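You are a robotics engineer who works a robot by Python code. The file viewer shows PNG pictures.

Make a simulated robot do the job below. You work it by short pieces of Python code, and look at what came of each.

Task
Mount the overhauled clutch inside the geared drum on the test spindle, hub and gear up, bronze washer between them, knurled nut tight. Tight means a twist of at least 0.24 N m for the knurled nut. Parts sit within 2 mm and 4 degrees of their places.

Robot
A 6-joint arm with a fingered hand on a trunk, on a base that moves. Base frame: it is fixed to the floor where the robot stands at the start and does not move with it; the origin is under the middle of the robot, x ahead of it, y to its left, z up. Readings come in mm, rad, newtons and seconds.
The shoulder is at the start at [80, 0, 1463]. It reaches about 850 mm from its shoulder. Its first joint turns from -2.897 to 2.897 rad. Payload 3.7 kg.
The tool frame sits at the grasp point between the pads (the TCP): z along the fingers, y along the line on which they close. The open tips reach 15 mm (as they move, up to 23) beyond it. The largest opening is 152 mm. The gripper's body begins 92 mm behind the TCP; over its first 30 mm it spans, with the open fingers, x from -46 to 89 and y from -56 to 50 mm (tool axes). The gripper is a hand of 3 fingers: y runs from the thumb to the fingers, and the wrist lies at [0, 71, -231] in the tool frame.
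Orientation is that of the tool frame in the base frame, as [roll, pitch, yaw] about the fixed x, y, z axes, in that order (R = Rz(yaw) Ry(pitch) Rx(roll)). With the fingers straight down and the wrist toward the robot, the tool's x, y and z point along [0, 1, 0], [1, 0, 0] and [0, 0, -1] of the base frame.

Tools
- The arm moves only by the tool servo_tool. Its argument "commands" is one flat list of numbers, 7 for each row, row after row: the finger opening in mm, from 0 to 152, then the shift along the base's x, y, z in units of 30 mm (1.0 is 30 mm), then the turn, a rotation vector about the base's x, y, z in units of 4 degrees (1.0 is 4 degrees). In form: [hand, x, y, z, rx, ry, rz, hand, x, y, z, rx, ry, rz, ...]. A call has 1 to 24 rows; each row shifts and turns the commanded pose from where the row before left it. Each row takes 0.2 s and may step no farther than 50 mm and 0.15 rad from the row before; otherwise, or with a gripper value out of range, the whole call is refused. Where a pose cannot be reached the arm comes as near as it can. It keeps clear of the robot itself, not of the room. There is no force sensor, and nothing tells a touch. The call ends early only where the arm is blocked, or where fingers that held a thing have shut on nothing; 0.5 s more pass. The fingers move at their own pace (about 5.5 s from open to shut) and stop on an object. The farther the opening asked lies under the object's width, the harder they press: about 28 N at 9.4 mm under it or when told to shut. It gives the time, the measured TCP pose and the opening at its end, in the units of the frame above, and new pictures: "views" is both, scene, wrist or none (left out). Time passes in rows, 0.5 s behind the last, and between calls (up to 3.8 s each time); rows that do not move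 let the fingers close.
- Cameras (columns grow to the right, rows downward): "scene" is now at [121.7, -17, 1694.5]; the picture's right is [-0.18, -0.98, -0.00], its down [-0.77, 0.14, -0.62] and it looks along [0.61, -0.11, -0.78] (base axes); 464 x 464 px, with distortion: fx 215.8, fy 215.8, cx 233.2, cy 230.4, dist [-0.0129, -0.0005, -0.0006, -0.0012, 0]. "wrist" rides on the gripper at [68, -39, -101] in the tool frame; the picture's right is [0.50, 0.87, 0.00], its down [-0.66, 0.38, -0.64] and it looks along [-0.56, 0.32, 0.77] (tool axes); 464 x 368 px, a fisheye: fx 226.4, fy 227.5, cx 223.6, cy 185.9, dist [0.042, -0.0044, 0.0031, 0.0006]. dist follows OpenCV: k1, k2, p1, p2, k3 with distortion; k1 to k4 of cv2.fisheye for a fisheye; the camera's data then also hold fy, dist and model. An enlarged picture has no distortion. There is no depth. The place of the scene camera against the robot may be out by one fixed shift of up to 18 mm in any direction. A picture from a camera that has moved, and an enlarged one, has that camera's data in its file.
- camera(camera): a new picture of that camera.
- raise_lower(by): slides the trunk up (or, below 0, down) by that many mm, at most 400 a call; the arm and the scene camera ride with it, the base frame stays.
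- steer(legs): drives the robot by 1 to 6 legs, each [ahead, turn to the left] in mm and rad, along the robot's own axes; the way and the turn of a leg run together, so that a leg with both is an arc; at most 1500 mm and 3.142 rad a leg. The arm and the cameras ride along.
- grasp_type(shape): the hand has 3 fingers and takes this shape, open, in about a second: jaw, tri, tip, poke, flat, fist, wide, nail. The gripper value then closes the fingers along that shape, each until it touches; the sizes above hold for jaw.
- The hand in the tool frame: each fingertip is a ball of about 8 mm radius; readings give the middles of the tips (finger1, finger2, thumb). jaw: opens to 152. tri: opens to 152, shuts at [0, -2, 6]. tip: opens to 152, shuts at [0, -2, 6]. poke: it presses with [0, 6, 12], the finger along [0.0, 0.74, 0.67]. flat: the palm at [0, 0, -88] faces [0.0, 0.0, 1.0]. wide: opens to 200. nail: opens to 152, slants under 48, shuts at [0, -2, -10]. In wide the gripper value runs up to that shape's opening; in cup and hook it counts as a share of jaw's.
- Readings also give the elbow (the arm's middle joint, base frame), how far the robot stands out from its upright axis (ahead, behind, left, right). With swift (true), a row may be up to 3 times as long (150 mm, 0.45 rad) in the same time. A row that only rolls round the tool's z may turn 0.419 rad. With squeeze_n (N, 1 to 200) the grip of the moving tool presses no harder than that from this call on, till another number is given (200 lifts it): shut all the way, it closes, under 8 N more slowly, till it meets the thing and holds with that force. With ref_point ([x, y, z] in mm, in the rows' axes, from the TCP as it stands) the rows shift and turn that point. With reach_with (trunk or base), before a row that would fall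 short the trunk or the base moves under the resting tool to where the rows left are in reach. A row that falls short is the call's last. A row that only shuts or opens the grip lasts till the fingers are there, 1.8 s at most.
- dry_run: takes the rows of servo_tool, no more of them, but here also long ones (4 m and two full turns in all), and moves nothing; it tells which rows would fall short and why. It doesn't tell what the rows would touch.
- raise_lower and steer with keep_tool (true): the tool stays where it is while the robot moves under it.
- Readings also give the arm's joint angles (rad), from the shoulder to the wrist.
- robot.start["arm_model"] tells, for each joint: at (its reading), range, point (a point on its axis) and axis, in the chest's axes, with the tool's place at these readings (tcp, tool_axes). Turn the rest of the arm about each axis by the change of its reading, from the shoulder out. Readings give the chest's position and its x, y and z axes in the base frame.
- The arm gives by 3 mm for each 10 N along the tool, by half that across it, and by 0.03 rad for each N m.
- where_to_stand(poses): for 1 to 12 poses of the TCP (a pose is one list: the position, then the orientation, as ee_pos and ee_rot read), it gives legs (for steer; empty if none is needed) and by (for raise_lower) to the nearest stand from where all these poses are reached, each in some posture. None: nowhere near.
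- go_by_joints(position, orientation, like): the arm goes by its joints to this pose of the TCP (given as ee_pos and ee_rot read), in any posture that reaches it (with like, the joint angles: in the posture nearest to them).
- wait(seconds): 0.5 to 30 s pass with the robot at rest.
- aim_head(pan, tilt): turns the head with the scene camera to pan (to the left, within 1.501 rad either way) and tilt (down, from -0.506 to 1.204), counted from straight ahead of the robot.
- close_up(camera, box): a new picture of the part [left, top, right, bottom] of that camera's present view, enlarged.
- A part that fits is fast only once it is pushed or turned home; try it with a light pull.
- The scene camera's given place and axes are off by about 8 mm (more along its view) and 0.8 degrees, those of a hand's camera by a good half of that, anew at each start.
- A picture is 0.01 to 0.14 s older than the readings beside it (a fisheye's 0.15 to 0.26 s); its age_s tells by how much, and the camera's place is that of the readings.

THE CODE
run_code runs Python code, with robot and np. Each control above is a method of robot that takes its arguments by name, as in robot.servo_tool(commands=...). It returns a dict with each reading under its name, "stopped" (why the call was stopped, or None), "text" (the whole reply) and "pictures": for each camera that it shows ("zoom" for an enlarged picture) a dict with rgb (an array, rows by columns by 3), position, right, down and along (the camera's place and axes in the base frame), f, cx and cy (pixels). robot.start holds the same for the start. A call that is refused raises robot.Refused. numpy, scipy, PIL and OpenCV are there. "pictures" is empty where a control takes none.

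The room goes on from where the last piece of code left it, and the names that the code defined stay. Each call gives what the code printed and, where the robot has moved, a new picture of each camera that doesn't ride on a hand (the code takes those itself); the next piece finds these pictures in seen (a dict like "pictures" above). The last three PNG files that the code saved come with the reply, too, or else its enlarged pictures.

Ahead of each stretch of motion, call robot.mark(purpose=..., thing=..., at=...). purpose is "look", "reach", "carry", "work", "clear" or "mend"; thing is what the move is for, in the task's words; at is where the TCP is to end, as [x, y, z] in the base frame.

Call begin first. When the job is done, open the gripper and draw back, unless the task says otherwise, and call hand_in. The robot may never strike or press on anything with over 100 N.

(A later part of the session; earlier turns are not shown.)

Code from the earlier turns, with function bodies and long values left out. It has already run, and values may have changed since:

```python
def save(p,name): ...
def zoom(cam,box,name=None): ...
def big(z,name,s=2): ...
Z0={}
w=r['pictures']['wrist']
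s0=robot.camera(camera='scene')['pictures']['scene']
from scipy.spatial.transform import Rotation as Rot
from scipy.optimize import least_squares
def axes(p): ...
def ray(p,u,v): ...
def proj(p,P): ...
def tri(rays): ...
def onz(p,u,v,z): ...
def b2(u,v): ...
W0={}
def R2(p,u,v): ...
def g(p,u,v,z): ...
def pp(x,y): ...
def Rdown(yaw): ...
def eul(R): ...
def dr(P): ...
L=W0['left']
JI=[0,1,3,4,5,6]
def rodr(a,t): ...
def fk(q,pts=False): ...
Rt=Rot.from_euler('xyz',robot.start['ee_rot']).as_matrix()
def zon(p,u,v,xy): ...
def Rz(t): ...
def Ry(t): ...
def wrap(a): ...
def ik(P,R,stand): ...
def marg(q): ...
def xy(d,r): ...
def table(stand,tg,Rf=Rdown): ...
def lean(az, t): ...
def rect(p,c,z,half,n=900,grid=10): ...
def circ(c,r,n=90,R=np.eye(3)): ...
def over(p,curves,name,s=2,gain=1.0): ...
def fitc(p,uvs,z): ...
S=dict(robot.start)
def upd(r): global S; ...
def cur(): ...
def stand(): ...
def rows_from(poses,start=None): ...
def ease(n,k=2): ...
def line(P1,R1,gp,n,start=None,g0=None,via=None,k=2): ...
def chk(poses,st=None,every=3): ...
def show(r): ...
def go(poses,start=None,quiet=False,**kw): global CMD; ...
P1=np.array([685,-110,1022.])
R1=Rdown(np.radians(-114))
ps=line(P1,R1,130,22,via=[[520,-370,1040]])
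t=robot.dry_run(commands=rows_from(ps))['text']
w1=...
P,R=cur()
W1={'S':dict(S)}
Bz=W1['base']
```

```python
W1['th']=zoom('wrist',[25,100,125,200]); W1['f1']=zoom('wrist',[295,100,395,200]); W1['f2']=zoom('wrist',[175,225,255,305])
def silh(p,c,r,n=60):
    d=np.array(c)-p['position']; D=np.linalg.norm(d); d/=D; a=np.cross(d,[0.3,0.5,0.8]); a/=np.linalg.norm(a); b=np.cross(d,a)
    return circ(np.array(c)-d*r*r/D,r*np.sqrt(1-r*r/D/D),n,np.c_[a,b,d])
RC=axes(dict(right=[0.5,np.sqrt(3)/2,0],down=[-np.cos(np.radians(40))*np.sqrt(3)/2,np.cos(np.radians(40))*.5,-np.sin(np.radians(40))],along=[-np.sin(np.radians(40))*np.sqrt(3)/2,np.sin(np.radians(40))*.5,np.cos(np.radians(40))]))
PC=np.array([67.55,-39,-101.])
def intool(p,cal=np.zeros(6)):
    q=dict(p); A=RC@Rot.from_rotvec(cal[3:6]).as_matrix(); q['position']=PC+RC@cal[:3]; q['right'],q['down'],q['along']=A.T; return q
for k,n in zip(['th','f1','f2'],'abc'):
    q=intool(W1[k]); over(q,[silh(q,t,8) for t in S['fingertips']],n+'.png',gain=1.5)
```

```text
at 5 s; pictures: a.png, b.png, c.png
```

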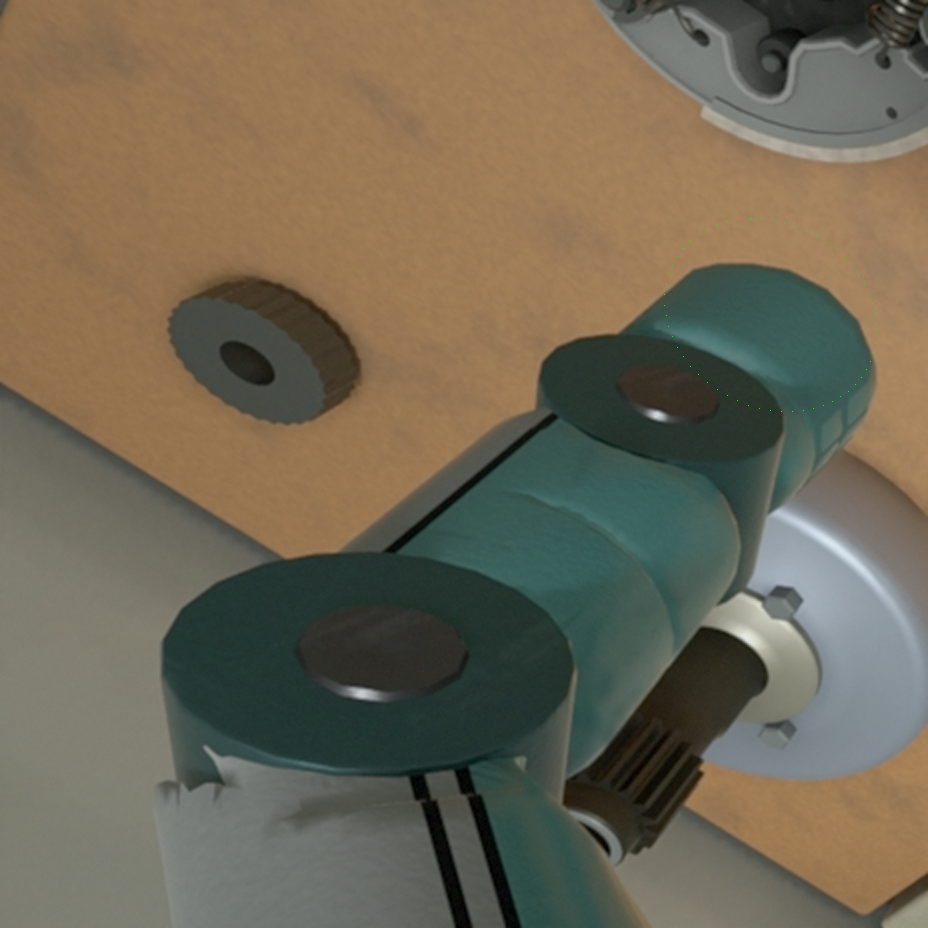

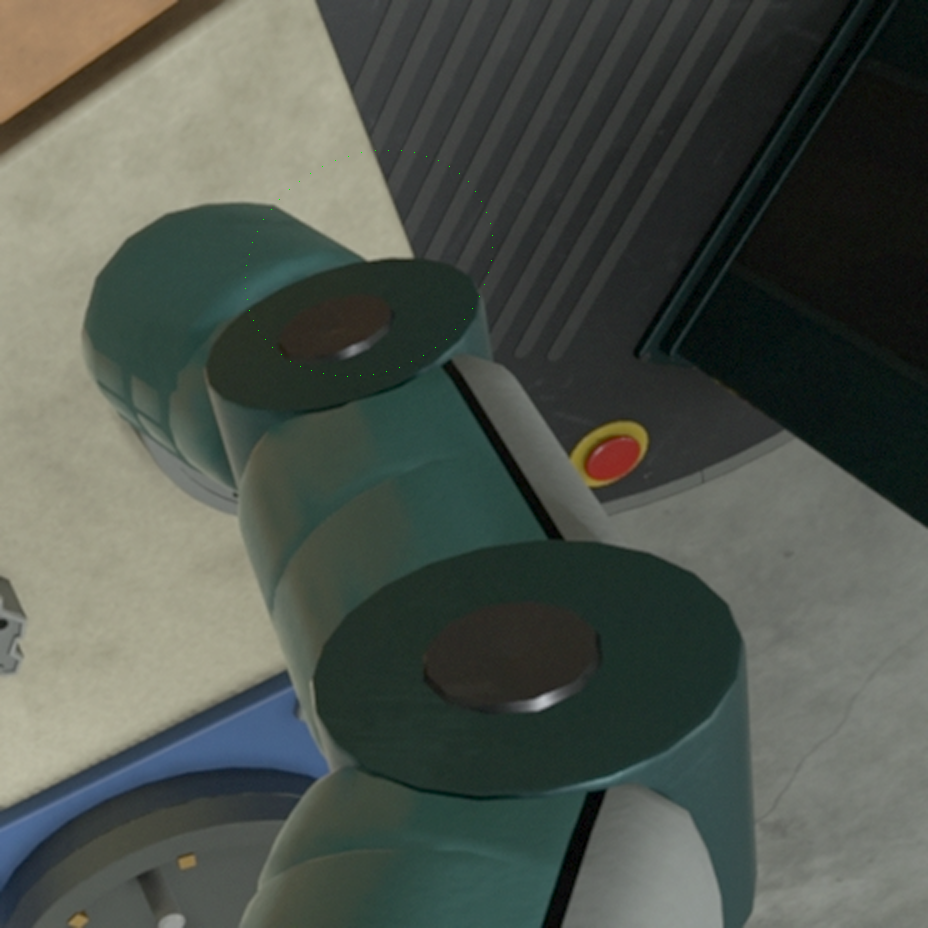

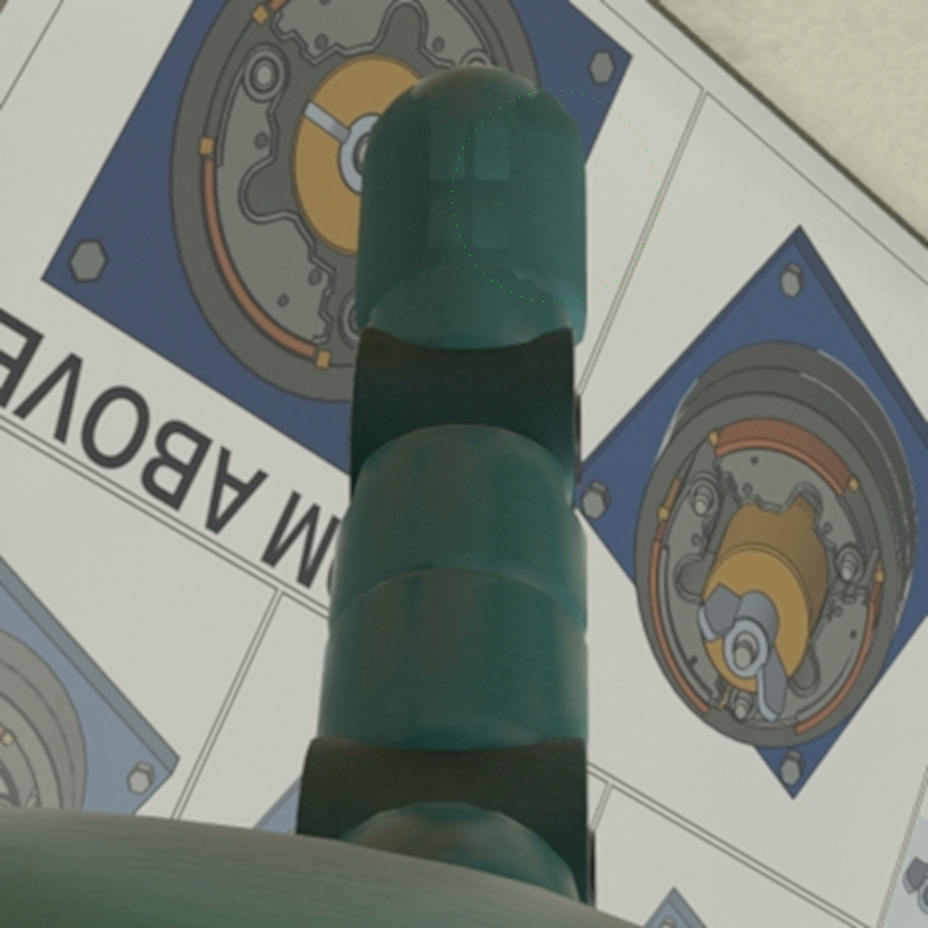

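```python
ST={}; OBS=[]; TOBS=[]
def station(name,s,pic):
    R=Rot.from_euler('xyz',s['ee_rot']).as_matrix(); Rc=axes(pic)@RC.T
    Rm=Rot.from_matrix([R,Rc]).mean().as_matrix()
    ST[name]=dict(Pe=np.array(s['ee_pos'],float),Pc=np.array(pic['position'])-Rc@PC,R=Rm)
    q=np.array(s['joint angles'])[JI]; Pk,Rk=fk(q); ST[name]['Pk']=np.array(s['chest axes']).T@Pk+s['chest position']
    ST[name]['P']=(ST[name]['Pe']+ST[name]['Pc'])/2
station('0',robot.start,w); station('1',W1['S'],w1)
def camdir(p,u,v): return axes(p).T@R2(p,u,v)[1]
def ob(st,p,**kw):
    for n,uv in kw.items(): OBS.append((st,p,n,camdir(p,*uv[:2]),uv[2] if len(uv)>2 else 1))
ob('s',Z0['c'],near=(658,678),left=(457,553),right=(793,506),far=(594,389,2),top=(645,166),peg=(186,271,2),shoe=(216,846))
ob('s',Z0['b'],h1=(574,186),h2=(765,391),h3=(429,413),p1=(474,211,2),p2=(766,291),p3=(526,449),hub=(589,297))
ob('s',Z0['a'],nut=(666,245),db1=(286,602),db2=(516,618),cfar=(622,2,2))
ob('s',Z0['legs'],cnear=(329,389,3))
ob('0',W0['a'],near=(342,609),left=(512,557),right=(277,793),far=(422,754),top=(924,603,3),peg=(831,529,2),shoe=(501,154),cnear=(226,487,3))
ob('0',W0['b'],hub=(655,778)); ob('0',W0['left'],led=(657,140))
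ob('1',W1['sp'],near=(686,587),left=(391,817),right=(500,223),far=(186,511),top=(596,801))
ob('1',W1['cl'],h1=(249,497),h2=(615,322),h3=(660,814),p1=(327,673),p2=(425,251),p3=(728,716),hub=(486,565))
ob('1',W1['th'],nut=(247,362),db2=(782,603),db1=(776,735),cfar=(863,914,2))
ob('1',W1['base'],led=(475,442),cnear=(88,528,3)); ob('1',w1,shoe=(570,282,4),peg=(360,244,4))
nm=RC[:,0]; MIR=np.eye(3)-2*np.outer(nm,nm)
SYM=[(camdir(W1['th'],382,652),camdir(W1['f1'],512,656)),(camdir(W1['th'],667,392),camdir(W1['f1'],336,328))]
MID=[camdir(W1['f2'],472,220),camdir(W1['f2'],463,440),camdir(W1['f2'],444,800)]
def solve(verbose=True):
    global CAL,SCAL,PT,DP
    from collections import Counter
    cnt=Counter(o[2] for o in OBS); names=[n for n in cnt if cnt[n]>1]; sts=list(ST); obs=[o for o in OBS if o[2] in names]
    def cam(st,p,cal,sc,dp):
        if st[0]=='s':
            A=axes(p); return np.array(p['position'])+A@sc[:3],A@Rot.from_rotvec(sc[3:]).as_matrix()
        d=dp[sts.index(st)]; R=Rot.from_rotvec(d[3:]).as_matrix()@ST[st]['R']
        return ST[st]['P']+d[:3]+R@(PC+RC@cal[:3]),R@RC@Rot.from_rotvec(cal[3:]).as_matrix()
    z6=np.zeros(6); X0=[]
    for n in names:
        rs=[]
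        for st,p,m,d,s in obs:
            if m==n: o,A=cam(st,p,z6,z6,np.zeros((len(sts),6))); rs.append((o,A@d))
        X0.append(tri(rs)[0])
    def unp(x): return x[:6],x[6:12],x[12:12+6*len(sts)].reshape(-1,6),dict(zip(names,x[12+6*len(sts):].reshape(-1,3)))
    def res(x):
        cal,sc,dp,X=unp(x); r=[]; cache={}
        for st,p,n,d,s in obs:
            if st not in cache: cache[st]=cam(st,p,cal,sc,dp)
            o,A=cache[st]; v=A.T@(X[n]-o); v/=np.linalg.norm(v); r+=list((v-d)/(0.0006*s))
        o=PC+RC@cal[:3]; A=RC@Rot.from_rotvec(cal[3:]).as_matrix()
        for a,b in SYM:
            n=np.cross(A@a,MIR@A@b); r.append((o-MIR@o)@n/np.linalg.norm(n)/0.3); r.append(0)
        for m in MID: r.append((o+A@m*172)@nm/0.2)
        r+=list(cal/[5,5,5,.009,.009,.009])+list(sc/[12,12,15,.014,.014,.014])+list((dp/[1,1,1,.0015,.0015,.0015]).ravel())
        b=np.array([X[k] for k in['near','left','right','far']]); r+=list((b[:,2]-b[:,2].mean())/0.1)+list((X['top']-b.mean(0))[:2]/0.1)
        r+=[(X['cnear'][2]-X['cfar'][2])/0.7]
        for grp in[['h1','h2','h3'],['p1','p2','p3'],['db1','db2']]:
            b=np.array([X[k][2] for k in grp]); r+=list((b-b.mean())/0.2)
        return np.array(r)
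    x0=np.r_[np.zeros(12+6*len(sts)),np.ravel(X0)]
    r=least_squares(res,x0,x_scale='jac',loss='soft_l1',f_scale=2); CAL,SCAL,dp,PT=unp(r.x); DP=dict(zip(sts,dp))
    sd=np.sqrt(np.diag(np.linalg.inv(r.jac.T@r.jac)))
    if verbose:
        print('cost',r.cost,'cal',CAL[:3],np.degrees(CAL[3:]),'sd',sd[:3],np.degrees(sd[3:6])); print('scene',SCAL[:3],np.degrees(SCAL[3:]))
        for s in sts: print(s,'true-ee',ST[s]['P']+DP[s][:3]-ST[s]['Pe'],'true-cam',ST[s]['P']+DP[s][:3]-ST[s]['Pc'],'true-fk',ST[s]['P']+DP[s][:3]-ST[s]['Pk'],np.degrees(DP[s][3:]))
        for i,n in enumerate(names): print(n,PT[n],sd[12+6*len(sts)+3*i:][:3])
        e=np.linalg.norm(r.fun[:3*len(obs)].reshape(-1,3),axis=1); print([(o[0],o[2],round(x,1)) for o,x in zip(obs,e) if x>1.5])
solve()
```

```text
cost 794.5425134919874 cal [ 7.73 -6.2  -7.03] [ 0.14 -0.17  0.3 ] sd [0.62 3.97 4.75] [0.09 0.17 0.15]
scene [-0.8   8.96  1.42] [0.21 1.27 0.04]
0 true-ee [0.07 0.43 0.13] true-cam [-0.34 -0.21 -0.84] true-fk [-0.69  0.19  0.04] [-0.07 -0.03 -0.03]
1 true-ee [1.85 0.12 0.04] true-cam [-1.5  -0.37  0.75] true-fk [0.83 0.08 1.44] [-0.08  0.03  0.05]
near [ 602.96 -154.6   804.28] [0.86 1.19 6.58]
left [ 647.86 -112.27  804.29] [0.93 1.46 6.58]
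right [ 645.26 -199.58  804.27] [0.96 1.13 6.58]
far [ 690.41 -157.31  804.27] [1.06 1.39 6.58]
top [ 646.68 -155.96  957.09] [0.92 1.28 6.29]
peg [738.33 -56.62 818.66] [1.5  2.14 6.81]
shoe [559.99 -34.79 743.24] [1.24 1.87 6.99]
h1 [ 880.75 -156.39  813.41] [2.25 1.97 6.82]
h2 [ 811.64 -186.79  813.43] [1.79 1.63 6.82]
h3 [ 820.07 -111.49  813.41] [1.76 1.99 6.82]
p1 [ 874.47 -130.88  817.14] [2.19 2.07 6.81]
p2 [ 838.13 -192.75  817.14] [2.01 1.7  6.81]
p3 [ 802.26 -130.98  817.13] [1.67 1.84 6.81]
hub [ 835.79 -152.03  826.53] [1.93 1.84 6.74]
nut [1012.46  -27.69  802.38] [3.45 3.11 7.08]
db1 [886.51  68.95 830.18] [2.05 3.17 6.75]
db2 [871.53  18.33 830.18] [1.96 2.82 6.75]
cfar [900.31 188.   796.15] [2.54 4.86 6.87]
cnear [ 529.92 -154.09  794.75] [1.14 1.26 6.77]
led [ -75.1  -190.67  249.64] [ 5.33  2.48 10.31]
[('s', 'near', np.float64(3.0)), ('s', 'left', np.float64(2.2)), ('s', 'right', np.float64(2.0)), ('s', 'top', np.float64(1.5)), ('s', 'shoe', np.float64(67.7)), ('s', 'hub', np.float64(1.8)), ('s', 'cfar', np.float64(176.8)), ('s', 'cnear', np.float64(3.1)), ('0', 'top', np.float64(1.6)), ('0', 'shoe', np.float64(2.1)), ('0', 'cnear', np.float64(2.5)), ('0', 'hub', np.float64(1.8)), ('1', 'cfar', np.float64(2.9)), ('1', 'cnear', np.float64(1.9)), ('1', 'shoe', np.float64(26.1)), ('1', 'peg', np.float64(1.5))]
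at 5 s; pictures: none, as the robot has not moved
```

```python
OBS[:]=[o for o in OBS if not((o[0],o[2]) in [('s','shoe'),('1','cfar')])]
ob('1',w1,cfar=(23,259,8)); ob('s',Z0['legs'],shoe=(213,391,2))
ob('s',Z0['c'],shoe2=(216,846)); ob('0',W0['a'],shoe2=(758,39)); ob('1',w1,shoe2=(484,324,4))
solve()
```

```text
cost 429.0273530866566 cal [0.1  0.84 0.97] [ 0.08  1.78 -1.81] sd [0.2  3.24 3.82] [0.09 0.07 0.12]
scene [ 11.32  17.43 -26.58] [ 0.31 -0.35 -1.65]
0 true-ee [0.47 0.4  0.74] true-cam [ 0.06 -0.25 -0.24] true-fk [-0.28  0.16  0.64] [-0.01 -0.05 -0.13]
1 true-ee [ 1.55  0.22 -0.61] true-cam [-1.8  -0.28  0.09] true-fk [0.53 0.17 0.79] [-0.04 -0.04  0.08]
near [ 602.51 -145.27  786.96] [0.87 1.1  5.38]
left [647.26 -98.7  786.98] [0.93 1.3  5.39]
right [ 649.07 -190.05  786.95] [0.93 1.01 5.38]
far [ 694.05 -143.58  786.95] [1.03 1.19 5.39]
top [ 648.27 -144.42  945.95] [0.9  1.13 5.11]
peg [738.87 -36.24 802.49] [1.48 1.94 5.66]
h1 [ 891.67 -132.96  798.39] [2.16 1.52 5.62]
h2 [ 821.51 -168.11  798.39] [1.71 1.27 5.61]
h3 [826.38 -89.43 798.39] [1.7  1.63 5.61]
p1 [ 884.17 -106.61  801.78] [2.12 1.64 5.63]
p2 [ 849.56 -172.92  801.77] [1.91 1.3  5.63]
p3 [ 809.09 -110.5   801.77] [1.61 1.5  5.62]
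hub [ 845.67 -130.5   810.32] [1.88 1.48 5.58]
nut [1017.23    5.08  791.65] [3.26 2.55 5.81]
db1 [884.67  99.56 818.28] [1.94 2.72 5.47]
db2 [871.76  46.51 818.27] [1.87 2.4  5.47]
cfar [1130.78   11.76  773.5 ] [4.16 3.02 5.59]
cnear [ 525.65 -147.89  773.46] [1.09 1.24 5.55]
shoe [549.03 -28.5  730.19] [1.19 2.06 5.83]
led [ -94.22 -218.3   219.83] [ 5.77  1.84 10.03]
shoe2 [572.11 -18.51 786.12] [3.1  5.01 7.86]
[('s', 'top', np.float64(2.3)), ('0', 'top', np.float64(1.5)), ('0', 'cnear', np.float64(1.9)), ('0', 'hub', np.float64(1.8)), ('1', 'shoe', np.float64(28.1)), ('s', 'shoe', np.float64(39.4)), ('s', 'shoe2', np.float64(11.8)), ('1', 'shoe2', np.float64(77.2))]
at 5 s; pictures: none, as the robot has not moved
```

```python
OBS[:]=[o for o in OBS if not(o[0]=='1' and o[2].startswith('shoe'))]
ob('1',w1,shoe2=(570,282,4))
solve()
```

```text
cost 27.913519873901137 cal [0.11 1.34 0.54] [ 0.08  1.78 -1.81] sd [0.2  3.23 3.82] [0.09 0.07 0.12]
scene [ 14.11  23.72 -18.84] [ 0.66 -0.48 -1.7 ]
0 true-ee [0.52 0.42 1.11] true-cam [ 0.11 -0.23  0.13] true-fk [-0.23  0.17  1.01] [-0.01 -0.04 -0.1 ]
1 true-ee [ 1.51  0.21 -0.95] true-cam [-1.84 -0.29 -0.25] true-fk [0.49 0.17 0.45] [-0.02 -0.03  0.06]
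near [ 602.61 -145.22  788.1 ] [0.86 1.09 5.39]
left [647.28 -98.77 788.13] [0.93 1.28 5.39]
right [ 649.07 -189.9   788.09] [0.93 1.   5.39]
far [ 693.94 -143.53  788.1 ] [1.03 1.17 5.39]
top [ 648.26 -144.37  946.53] [0.9  1.11 5.11]
peg [738.42 -36.79 804.09] [1.47 1.89 5.64]
h1 [ 890.71 -133.13  800.12] [2.11 1.49 5.6 ]
h2 [ 820.84 -168.09  800.12] [1.67 1.25 5.6 ]
h3 [825.72 -89.78 800.12] [1.67 1.59 5.59]
p1 [ 883.28 -106.89  803.45] [2.07 1.6  5.6 ]
p2 [ 848.78 -172.89  803.43] [1.87 1.28 5.6 ]
p3 [ 808.51 -110.74  803.44] [1.58 1.47 5.6 ]
hub [ 845.01 -130.64  811.77] [1.82 1.45 5.56]
nut [1015.84    4.27  793.39] [3.16 2.48 5.78]
db1 [883.48  97.87 820.42] [1.88 2.6  5.44]
db2 [870.64  45.15 820.41] [1.81 2.3  5.44]
cfar [1130.43   11.27  774.55] [4.08 2.95 5.59]
cnear [ 525.88 -147.81  774.51] [1.07 1.23 5.55]
shoe [522.17 -76.86 796.17] [1.15 1.73 5.66]
led [ -95.46 -217.86  218.79] [ 5.76  1.81 10.04]
shoe2 [566.61 -27.16 797.17] [1.   1.6  5.47]
[('0', 'cnear', np.float64(1.7)), ('0', 'hub', np.float64(1.7))]
at 5 s; pictures: none, as the robot has not moved
```

```python
print(W1['f2']['f'], 290/2/W1['f2']['f']*150, 226/2/W1['f2']['f']*165)
import inspect
HW=[10.3,9.0]
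def solve(verbose=True,pts=True):
    global CAL,SCAL,PT,DP
    from collections import Counter
    cnt=Counter(o[2] for o in OBS); names=[n for n in cnt if cnt[n]>1]; sts=list(ST); obs=[o for o in OBS if o[2] in names]
    def cam(st,p,cal,sc,dp):
        if st[0]=='s':
            A=axes(p); return np.array(p['position'])+A@sc[:3],A@Rot.from_rotvec(sc[3:]).as_matrix()
        d=dp[sts.index(st)]; R=Rot.from_rotvec(d[3:]).as_matrix()@ST[st]['R']
        return ST[st]['P']+d[:3]+R@(PC+RC@cal[:3]),R@RC@Rot.from_rotvec(cal[3:]).as_matrix()
    z6=np.zeros(6); X0=[]
    for n in names:
        rs=[]
        for st,p,m,d,s in obs:
            if m==n: o,A=cam(st,p,z6,z6,np.zeros((len(sts),6))); rs.append((o,A@d))
        X0.append(tri(rs)[0])
    def unp(x): return x[:6],x[6:12],x[12:12+6*len(sts)].reshape(-1,6),dict(zip(names,x[12+6*len(sts):].reshape(-1,3)))
    info={}
    def res(x):
        cal,sc,dp,X=unp(x); r=[]; cache={}
        for st,p,n,d,s in obs:
            if st not in cache: cache[st]=cam(st,p,cal,sc,dp)
            o,A=cache[st]; v=A.T@(X[n]-o); v/=np.linalg.norm(v); r+=list((v-d)/(0.0006*s))
        o=PC+RC@cal[:3]; A=RC@Rot.from_rotvec(cal[3:]).as_matrix()
        for i,((a,b),hw) in enumerate(zip(SYM,HW)):
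            d=A@a; Pa=o+d*(hw-o[0])/d[0]; o2=MIR@o; d=MIR@A@b; Pb=o2+d*(hw-o2[0])/d[0]; r+=list((Pa-Pb)[1:]/[0.3,0.15]); info[i]=(Pa,Pb)
        for m in MID: r.append((o+A@m*172)@nm/0.2)
        r+=list(cal/[6,6,6,.009,.009,.009])+list(sc/[12,12,15,.014,.014,.014])
        for s,d in zip(sts,dp): r+=list(d/ST[s].get('sd',[1,1,1,.0015,.0015,.0015]))
        b=np.array([X[k] for k in['near','left','right','far']]); r+=list((b[:,2]-b[:,2].mean())/0.1)+list((X['top']-b.mean(0))[:2]/0.1)
        r+=[(X['cnear'][2]-X['cfar'][2])/0.7]
        for grp in[['h1','h2','h3'],['p1','p2','p3'],['db1','db2']]:
            b=np.array([X[k][2] for k in grp]); r+=list((b-b.mean())/0.2)
        return np.array(r)
    x0=np.r_[np.zeros(12+6*len(sts)),np.ravel(X0)]
    r=least_squares(res,x0,x_scale='jac',loss='soft_l1',f_scale=2); CAL,SCAL,dp,PT=unp(r.x); DP=dict(zip(sts,dp)); res(r.x)
    sd=np.sqrt(np.diag(np.linalg.inv(r.jac.T@r.jac)))
    if verbose:
        print('cost',r.cost,'cal',CAL[:3],np.degrees(CAL[3:]),'sd',sd[:3],np.degrees(sd[3:6]),'cam in tool',PC+RC@CAL[:3]); print('scene',SCAL[:3],np.degrees(SCAL[3:])); print(info)
        for s in sts: print(s,'true-ee',ST[s]['P']+DP[s][:3]-ST[s]['Pe'],'true-cam',ST[s]['P']+DP[s][:3]-ST[s]['Pc'],'true-fk',ST[s]['P']+DP[s][:3]-ST[s]['Pk'],np.degrees(DP[s][3:]))
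        if pts:
            for i,n in enumerate(names): print(n,PT[n],sd[12+6*len(sts)+3*i:][:3])
        e=np.linalg.norm(r.fun[:3*len(obs)].reshape(-1,3),axis=1); print([(o[0],o[2],round(float(x),1)) for o,x in zip(obs,e) if x>1.5])
solve()
ims=[]
for k,n in zip(['th','f1','f2'],'abc'):
    q=intool(W1[k],CAL); over(q,[silh(q,t,8,400) for t in S['fingertips']],n+'.png',gain=1.5,s=1)
```

```text
1146.8 18.965817928147892 16.258283920474366
cost 48.63038422792151 cal [ 7.44 -3.88 -8.73] [ 0.09 -0.08  0.16] sd [0.29 4.35 5.22] [0.09 0.11 0.06] cam in tool [  78.7   -36.85 -105.19]
scene [ 1.31 14.2   9.66] [0.57 1.13 0.38]
{0: (array([ 10.3 , -71.82, -47.36]), array([ 10.3 , -70.68, -46.89])), 1: (array([  9.  , -73.5 , -11.61]), array([  9.  , -76.49, -11.74]))}
0 true-ee [-0.08  0.7   0.43] true-cam [-0.49  0.05 -0.54] true-fk [-0.83  0.45  0.33] [-0.05 -0.02 -0.02]
1 true-ee [ 2.   -0.12 -0.21] true-cam [-1.35 -0.62  0.49] true-fk [ 0.98 -0.17  1.19] [-0.05  0.04  0.06]
near [ 603.08 -153.92  806.21] [0.87 1.04 7.06]
left [ 647.95 -111.41  806.23] [0.94 1.18 7.06]
right [ 645.6  -198.86  806.2 ] [0.94 0.97 7.06]
far [ 690.66 -156.43  806.21] [1.04 1.09 7.06]
top [ 646.83 -155.2   958.85] [0.92 1.06 6.86]
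peg [738.18 -55.93 821.29] [1.5  1.65 7.24]
h1 [ 880.05 -155.24  817.48] [2.01 1.28 7.22]
h2 [ 811.36 -185.64  817.49] [1.6  1.14 7.22]
h3 [ 819.58 -110.71  817.49] [1.65 1.37 7.22]
p1 [ 874.05 -129.73  820.76] [2.   1.36 7.23]
p2 [ 837.94 -191.51  820.75] [1.78 1.16 7.23]
p3 [ 802.07 -130.06  820.76] [1.56 1.28 7.23]
hub [ 836.24 -150.79  828.71] [1.74 1.24 7.17]
nut [1006.98  -28.73  810.59] [3.08 2.   7.38]
db1 [883.65  66.96 836.82] [1.93 2.15 7.13]
db2 [868.92  16.91 836.81] [1.84 1.91 7.13]
cfar [1116.7   -27.14  792.88] [3.9  2.46 7.21]
cnear [ 529.4  -152.89  792.84] [1.03 1.2  7.17]
shoe [528.73 -84.83 814.24] [1.11 1.64 7.27]
led [ -78.02 -191.81  247.83] [ 5.09  1.74 10.42]
shoe2 [573.71 -38.99 814.86] [0.96 1.48 7.13]
[('0', 'cnear', 1.7), ('0', 'hub', 1.7)]
at 5 s; pictures: a.png, b.png, c.png
```

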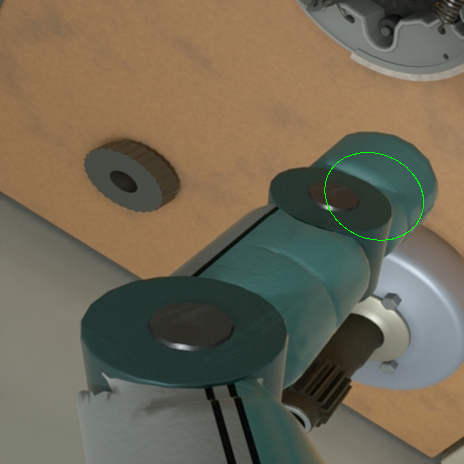

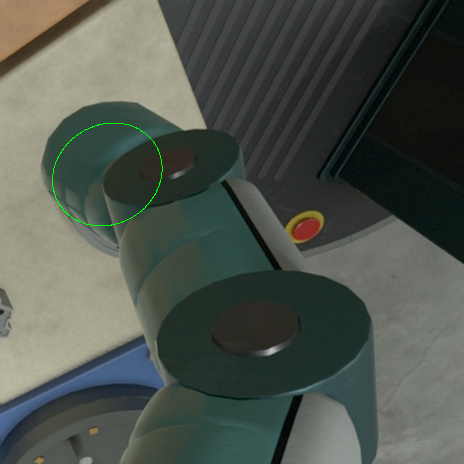

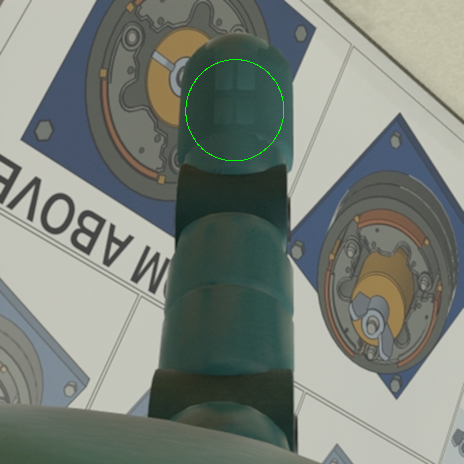

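```python
SYM=SYM[:1]
solve(pts=False)
def wc(p,st):
    d=DP.get(st,np.zeros(6)); R=Rot.from_rotvec(d[3:]).as_matrix()@ST[st]['R']; q=dict(p)
    q['position']=ST[st]['P']+d[:3]+R@(PC+RC@CAL[:3]); q['right'],q['down'],q['along']=(R@RC@Rot.from_rotvec(CAL[3:]).as_matrix()).T; return q
def sc(p):
    A=axes(p); q=dict(p); q['position']=np.array(p['position'])+A@SCAL[:3]; q['right'],q['down'],q['along']=(A@Rot.from_rotvec(SCAL[3:]).as_matrix()).T; return q
v=PT['left']+PT['far']-PT['near']-PT['right']; az=np.arctan2(v[1],v[0]); print(np.degrees(az))
e1=np.array([np.cos(az),np.sin(az),0]); e2=np.array([e1[1],-e1[0],0])
for k in ['cnear','cfar','top','hub','peg','nut']: print(k,PT[k],dr(PT[k]))
T=PT['cnear'][2]
q=sc(Z0['legs']); print('legs',dr(g(q,236,773,0)),dr(g(q,266,730,0)),dr(g(q,414,507,0)),'corner',dr(g(q,582,41,T)))
q=wc(W0['legs'],'0'); print('legs w',dr(g(q,212,260,0)),dr(g(q,212,322,0)),dr(g(q,217,570,0)),'wall',dr(g(q,2,672,0)),'corner',dr(g(q,514,852,T)))
q=wc(w,'0'); print('wall',dr(g(q,590,140,0)),dr(g(q,215,240,0)),dr(g(sc(s0),679,686,0)))
q=wc(Bz,'1')
for zz in [220,240,260]: print(zz,fitc(q,[(97,535),(170,452),(252,390),(340,350),(410,340),(480,350),(535,393),(563,470),(552,550),(330,787),(260,820)],zz),fitc(wc(L,'0'),[(549,0),(580,100),(630,195),(700,275),(760,315),(820,325),(880,300),(927,255)],zz))
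print('edge',dr(g(q,3,297,T)),dr(g(q,155,692,T)),dr(g(wc(w1,'1'),765,468,T)))
```

```text
cost 28.3348713037374 cal [ 7.87 -3.78 -8.83] [ 0.1  -0.12  0.2 ] sd [0.32 4.36 5.24] [0.09 0.12 0.07] cam in tool [  78.91  -36.47 -105.33]
scene [ 1.16 13.88 10.93] [0.57 1.16 0.42]
{0: (array([ 10.3 , -71.62, -47.3 ]), array([ 10.3 , -70.91, -47.25]))}
0 true-ee [-0.17  0.84  0.4 ] true-cam [-0.58  0.2  -0.58] true-fk [-0.93  0.6   0.3 ] [-0.05 -0.02 -0.01]
1 true-ee [ 2.09 -0.27 -0.17] true-cam [-1.26 -0.77  0.53] true-fk [ 1.07 -0.32  1.23] [-0.05  0.04  0.06]
[('0', 'cnear', 1.7), ('0', 'hub', 1.7)]
43.31572798927175
cnear [ 529.45 -153.04  793.7 ] [280.23 474.56 793.7 ]
cfar [1115.67  -28.05  793.73] [792.5  785.78 793.73]
top [ 646.63 -155.45  959.43] [363.84 556.71 959.43]
hub [ 835.65 -151.22  829.54] [504.27 683.29 829.54]
peg [737.88 -56.46 822.12] [498.14 547.28 822.12]
nut [1006.18  -29.54  811.41] [711.82 711.75 811.41]
legs [316.9  435.88   0.  ] [316.01 484.02   0.  ] [317.36 755.49   0.  ] corner [281.77 785.29 793.7 ]
legs w [318.68 458.31   0.  ] [317.84 509.11   0.  ] [320.27 758.73   0.  ] wall [ 14.67 814.71   0.  ] corner [279.34 785.92 793.7 ]
wall [315.38 818.18   0.  ] [-812.84  825.68    0.  ] [-363.25  815.13    0.  ]
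220 (array([-14.42,   6.07, 269.5 ]), np.float64(5.105872713983331)) (array([ -6.6 ,   9.3 , 269.67]), np.float64(4.613145395161155))
240 (array([  1.03,   1.61, 263.56]), np.float64(4.993409526330993)) (array([  0.61,   1.6 , 264.27]), np.float64(4.520727485077316))
260 (array([ 16.49,  -2.85, 257.63]), np.float64(4.880945622709305)) (array([  7.81,  -6.1 , 258.87]), np.float64(4.428317400855718))
edge [279.35 560.84 793.7 ] [279.01 388.81 793.7 ] [280.84 -26.68 793.7 ]
at 5 s; pictures: none, as the robot has not moved
```

```python
B=xy(22,515); hd=np.arctan2(B[1],B[0]); print(B,hd)
robot.mark(purpose='reach',thing='clutch',at=[685,-110,1022])
r=robot.steer(legs=[[0,float(hd)],[float(np.hypot(*B)),0],[0,float(0.52-hd)]],keep_tool=True); upd(r); show(r)
w2=robot.camera(camera='wrist')['pictures']['wrist']; big(w2,'a.png'); print(dr(np.array(S['chest position'])))
```

```text
[ 369.31 -359.61] -0.7721017656096666
stopped: stopped in leg 2: the robot was blocked (the scanner: something stands in the base's way); the commanded pose is now the measured one
clock: 22.8
ee_pos: [686.0, -109.4, 1021.7]
ee_rot: [3.141, -0.005, -1.988]
finger_gap: 126.8
shape: jaw
fingertips: [[62.9, 35.9, 5.9], [-63.1, 35.8, 6.4], [-0.1, -73.3, 5.7]]
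joint angles: [-1.529, 0.309, 0.0, 1.799, -0.646, -1.751, -2.211]
elbow: [442.0, -247.7, 1148.8]
trunk travel left (down, up): [-823.0, 17.0]
robot x, y, heading: [286.4, -285.0, -0.774]
stands out: [268.0, 268.0, 467.0, 304.0]
chest position: [287.3, -282.9, 1462.4]
chest axes: [[0.7127, -0.7015, 0.0], [0.7015, 0.7127, -0.0001], [0.0001, 0.0001, 1.0]]
head pan, tilt: [-0.18, 0.901]
stopped in leg 2: the robot was blocked (the scanner: something stands in the base's way); the commanded pose is now the measured one
[  14.96  402.93 1462.4 ]
at 23 s; pictures: scene, a.png
```

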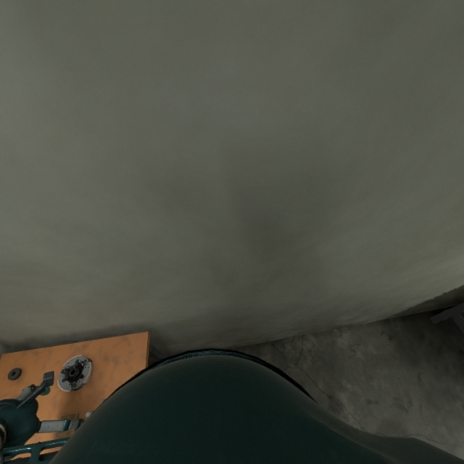

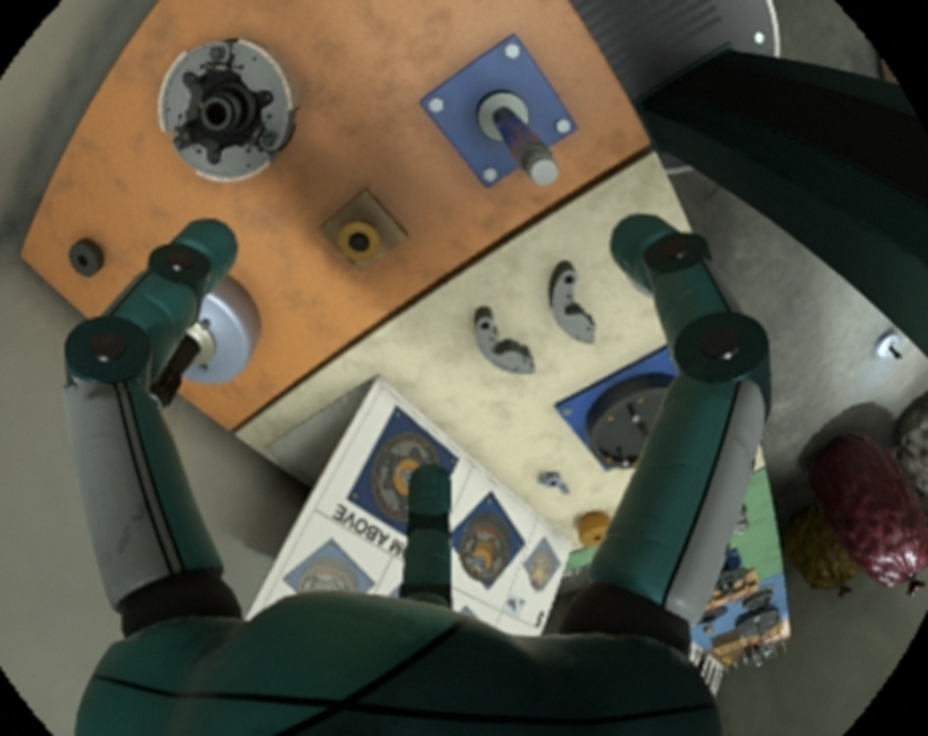

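```python
W2={'S':dict(S)}; W2['sp']=zoom('wrist',[205,12,295,102]); W2['cl']=zoom('wrist',[76,16,156,96])
Z2={}; Z2['cl']=zoom('scene',[0,340,110,450]); Z2['hand']=zoom('scene',[0,364,100,464])
r=robot.steer(legs=[[0,-0.09],[100,0],[0,0.49+0.777+0.09]],keep_tool=True); upd(r); show(r)
w3=robot.camera(camera='wrist')['pictures']['wrist']; big(w3,'a.png'); print(dr(np.array(S['chest position']))); big(Z2['hand'],'b.png')
```

```text
stopped: stopped in leg 1: the robot was blocked (the scanner: something stands in the base's way); the commanded pose is now the measured one
clock: 25.4
ee_pos: [685.5, -109.2, 1021.4]
ee_rot: [3.141, -0.005, -1.988]
finger_gap: 126.8
shape: jaw
fingertips: [[62.9, 35.9, 5.9], [-63.1, 35.8, 6.4], [-0.1, -73.3, 5.7]]
joint angles: [-1.546, 0.312, 0.0, 1.794, -0.646, -1.751, -2.208]
elbow: [441.2, -246.0, 1148.0]
trunk travel left (down, up): [-823.0, 17.0]
robot x, y, heading: [284.0, -283.0, -0.796]
stands out: [268.0, 268.0, 468.0, 304.0]
chest position: [287.4, -283.0, 1462.4]
chest axes: [[0.7023, -0.7118, 0.0], [0.7118, 0.7023, -0.0001], [0.0001, 0.0001, 1.0]]
head pan, tilt: [-0.18, 0.901]
stopped in leg 1: the robot was blocked (the scanner: something stands in the base's way); the commanded pose is now the measured one
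[  14.96  403.07 1462.4 ]
at 25 s; pictures: scene, a.png, b.png
```

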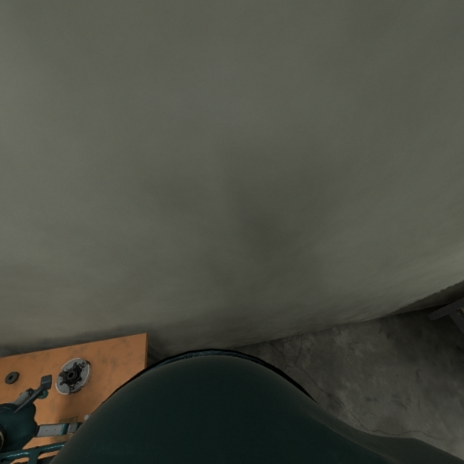

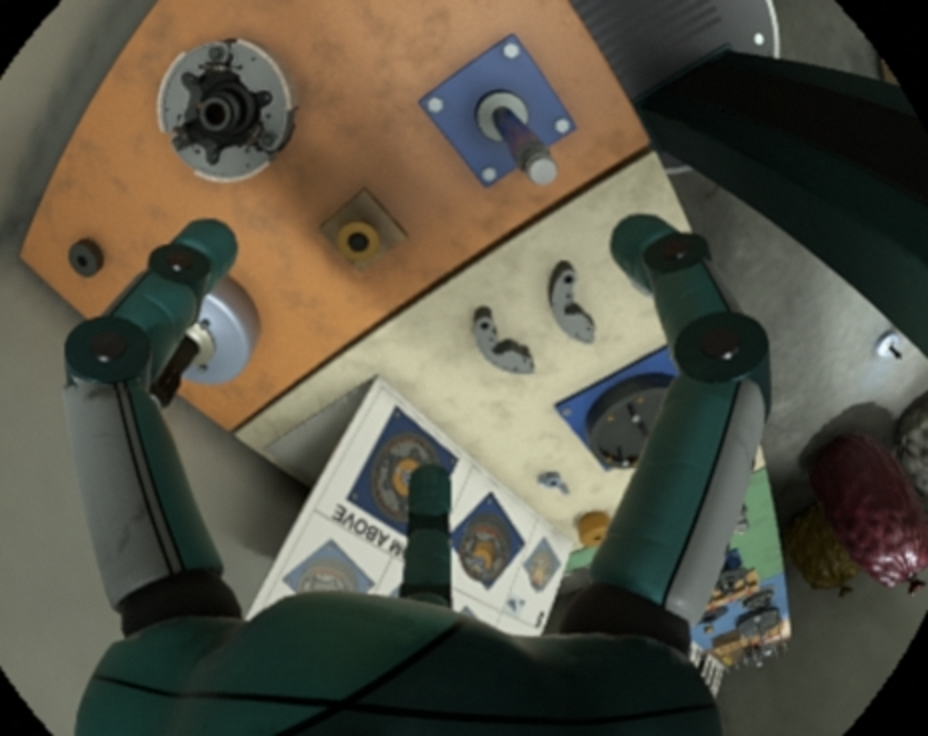

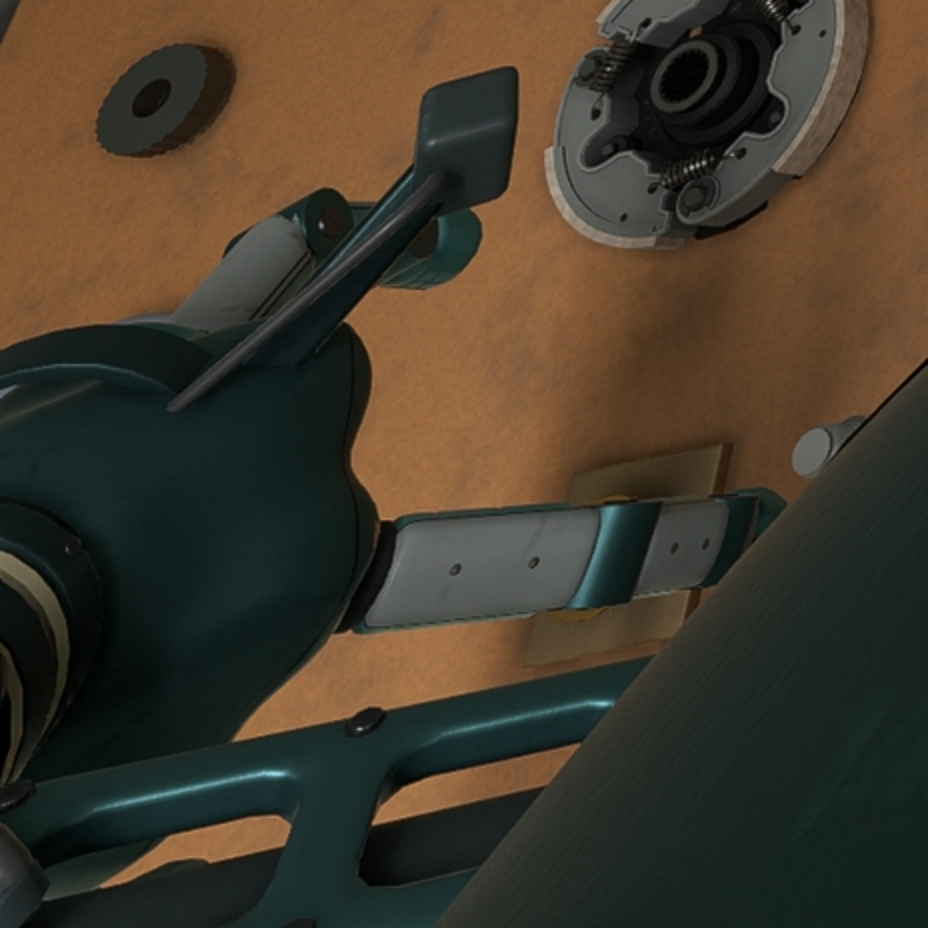

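```python
r=robot.steer(legs=[[42,1.19]],keep_tool=True); upd(r); show(r)
w3=robot.camera(camera='wrist')['pictures']['wrist']; print(dr(np.array(S['chest position'])))
W3={'S':dict(S)}; W3['sp']=zoom('wrist',[205,12,295,102]); W3['cl']=zoom('wrist',[76,16,156,96]); W3['wa']=zoom('wrist',[153,88,213,148])
big(W2['sp'],'a.png'); big(W3['sp'],'b.png'); big(W3['wa'],'c.png')
```

```text
stopped: None
clock: 35.5
ee_pos: [686.5, -110.0, 1021.6]
ee_rot: [-3.14, -0.007, -1.992]
finger_gap: 126.8
shape: jaw
fingertips: [[62.9, 35.9, 5.9], [-63.1, 35.8, 6.4], [-0.1, -73.3, 5.7]]
joint angles: [-0.29, 0.059, 0.0, 2.149, -0.635, -1.799, -2.318]
elbow: [444.4, -221.9, 1124.5]
trunk travel left (down, up): [-823.0, 17.0]
robot x, y, heading: [325.0, -293.9, 0.394]
stands out: [469.0, 268.0, 304.0, 304.0]
chest position: [326.5, -290.2, 1462.4]
chest axes: [[0.9236, 0.3834, -0.0002], [-0.3834, 0.9236, 0.0], [0.0002, 0.0001, 1.0]]
head pan, tilt: [-0.18, 0.901]
[  38.47  435.13 1462.4 ]
at 36 s; pictures: scene, a.png, b.png, c.png
```

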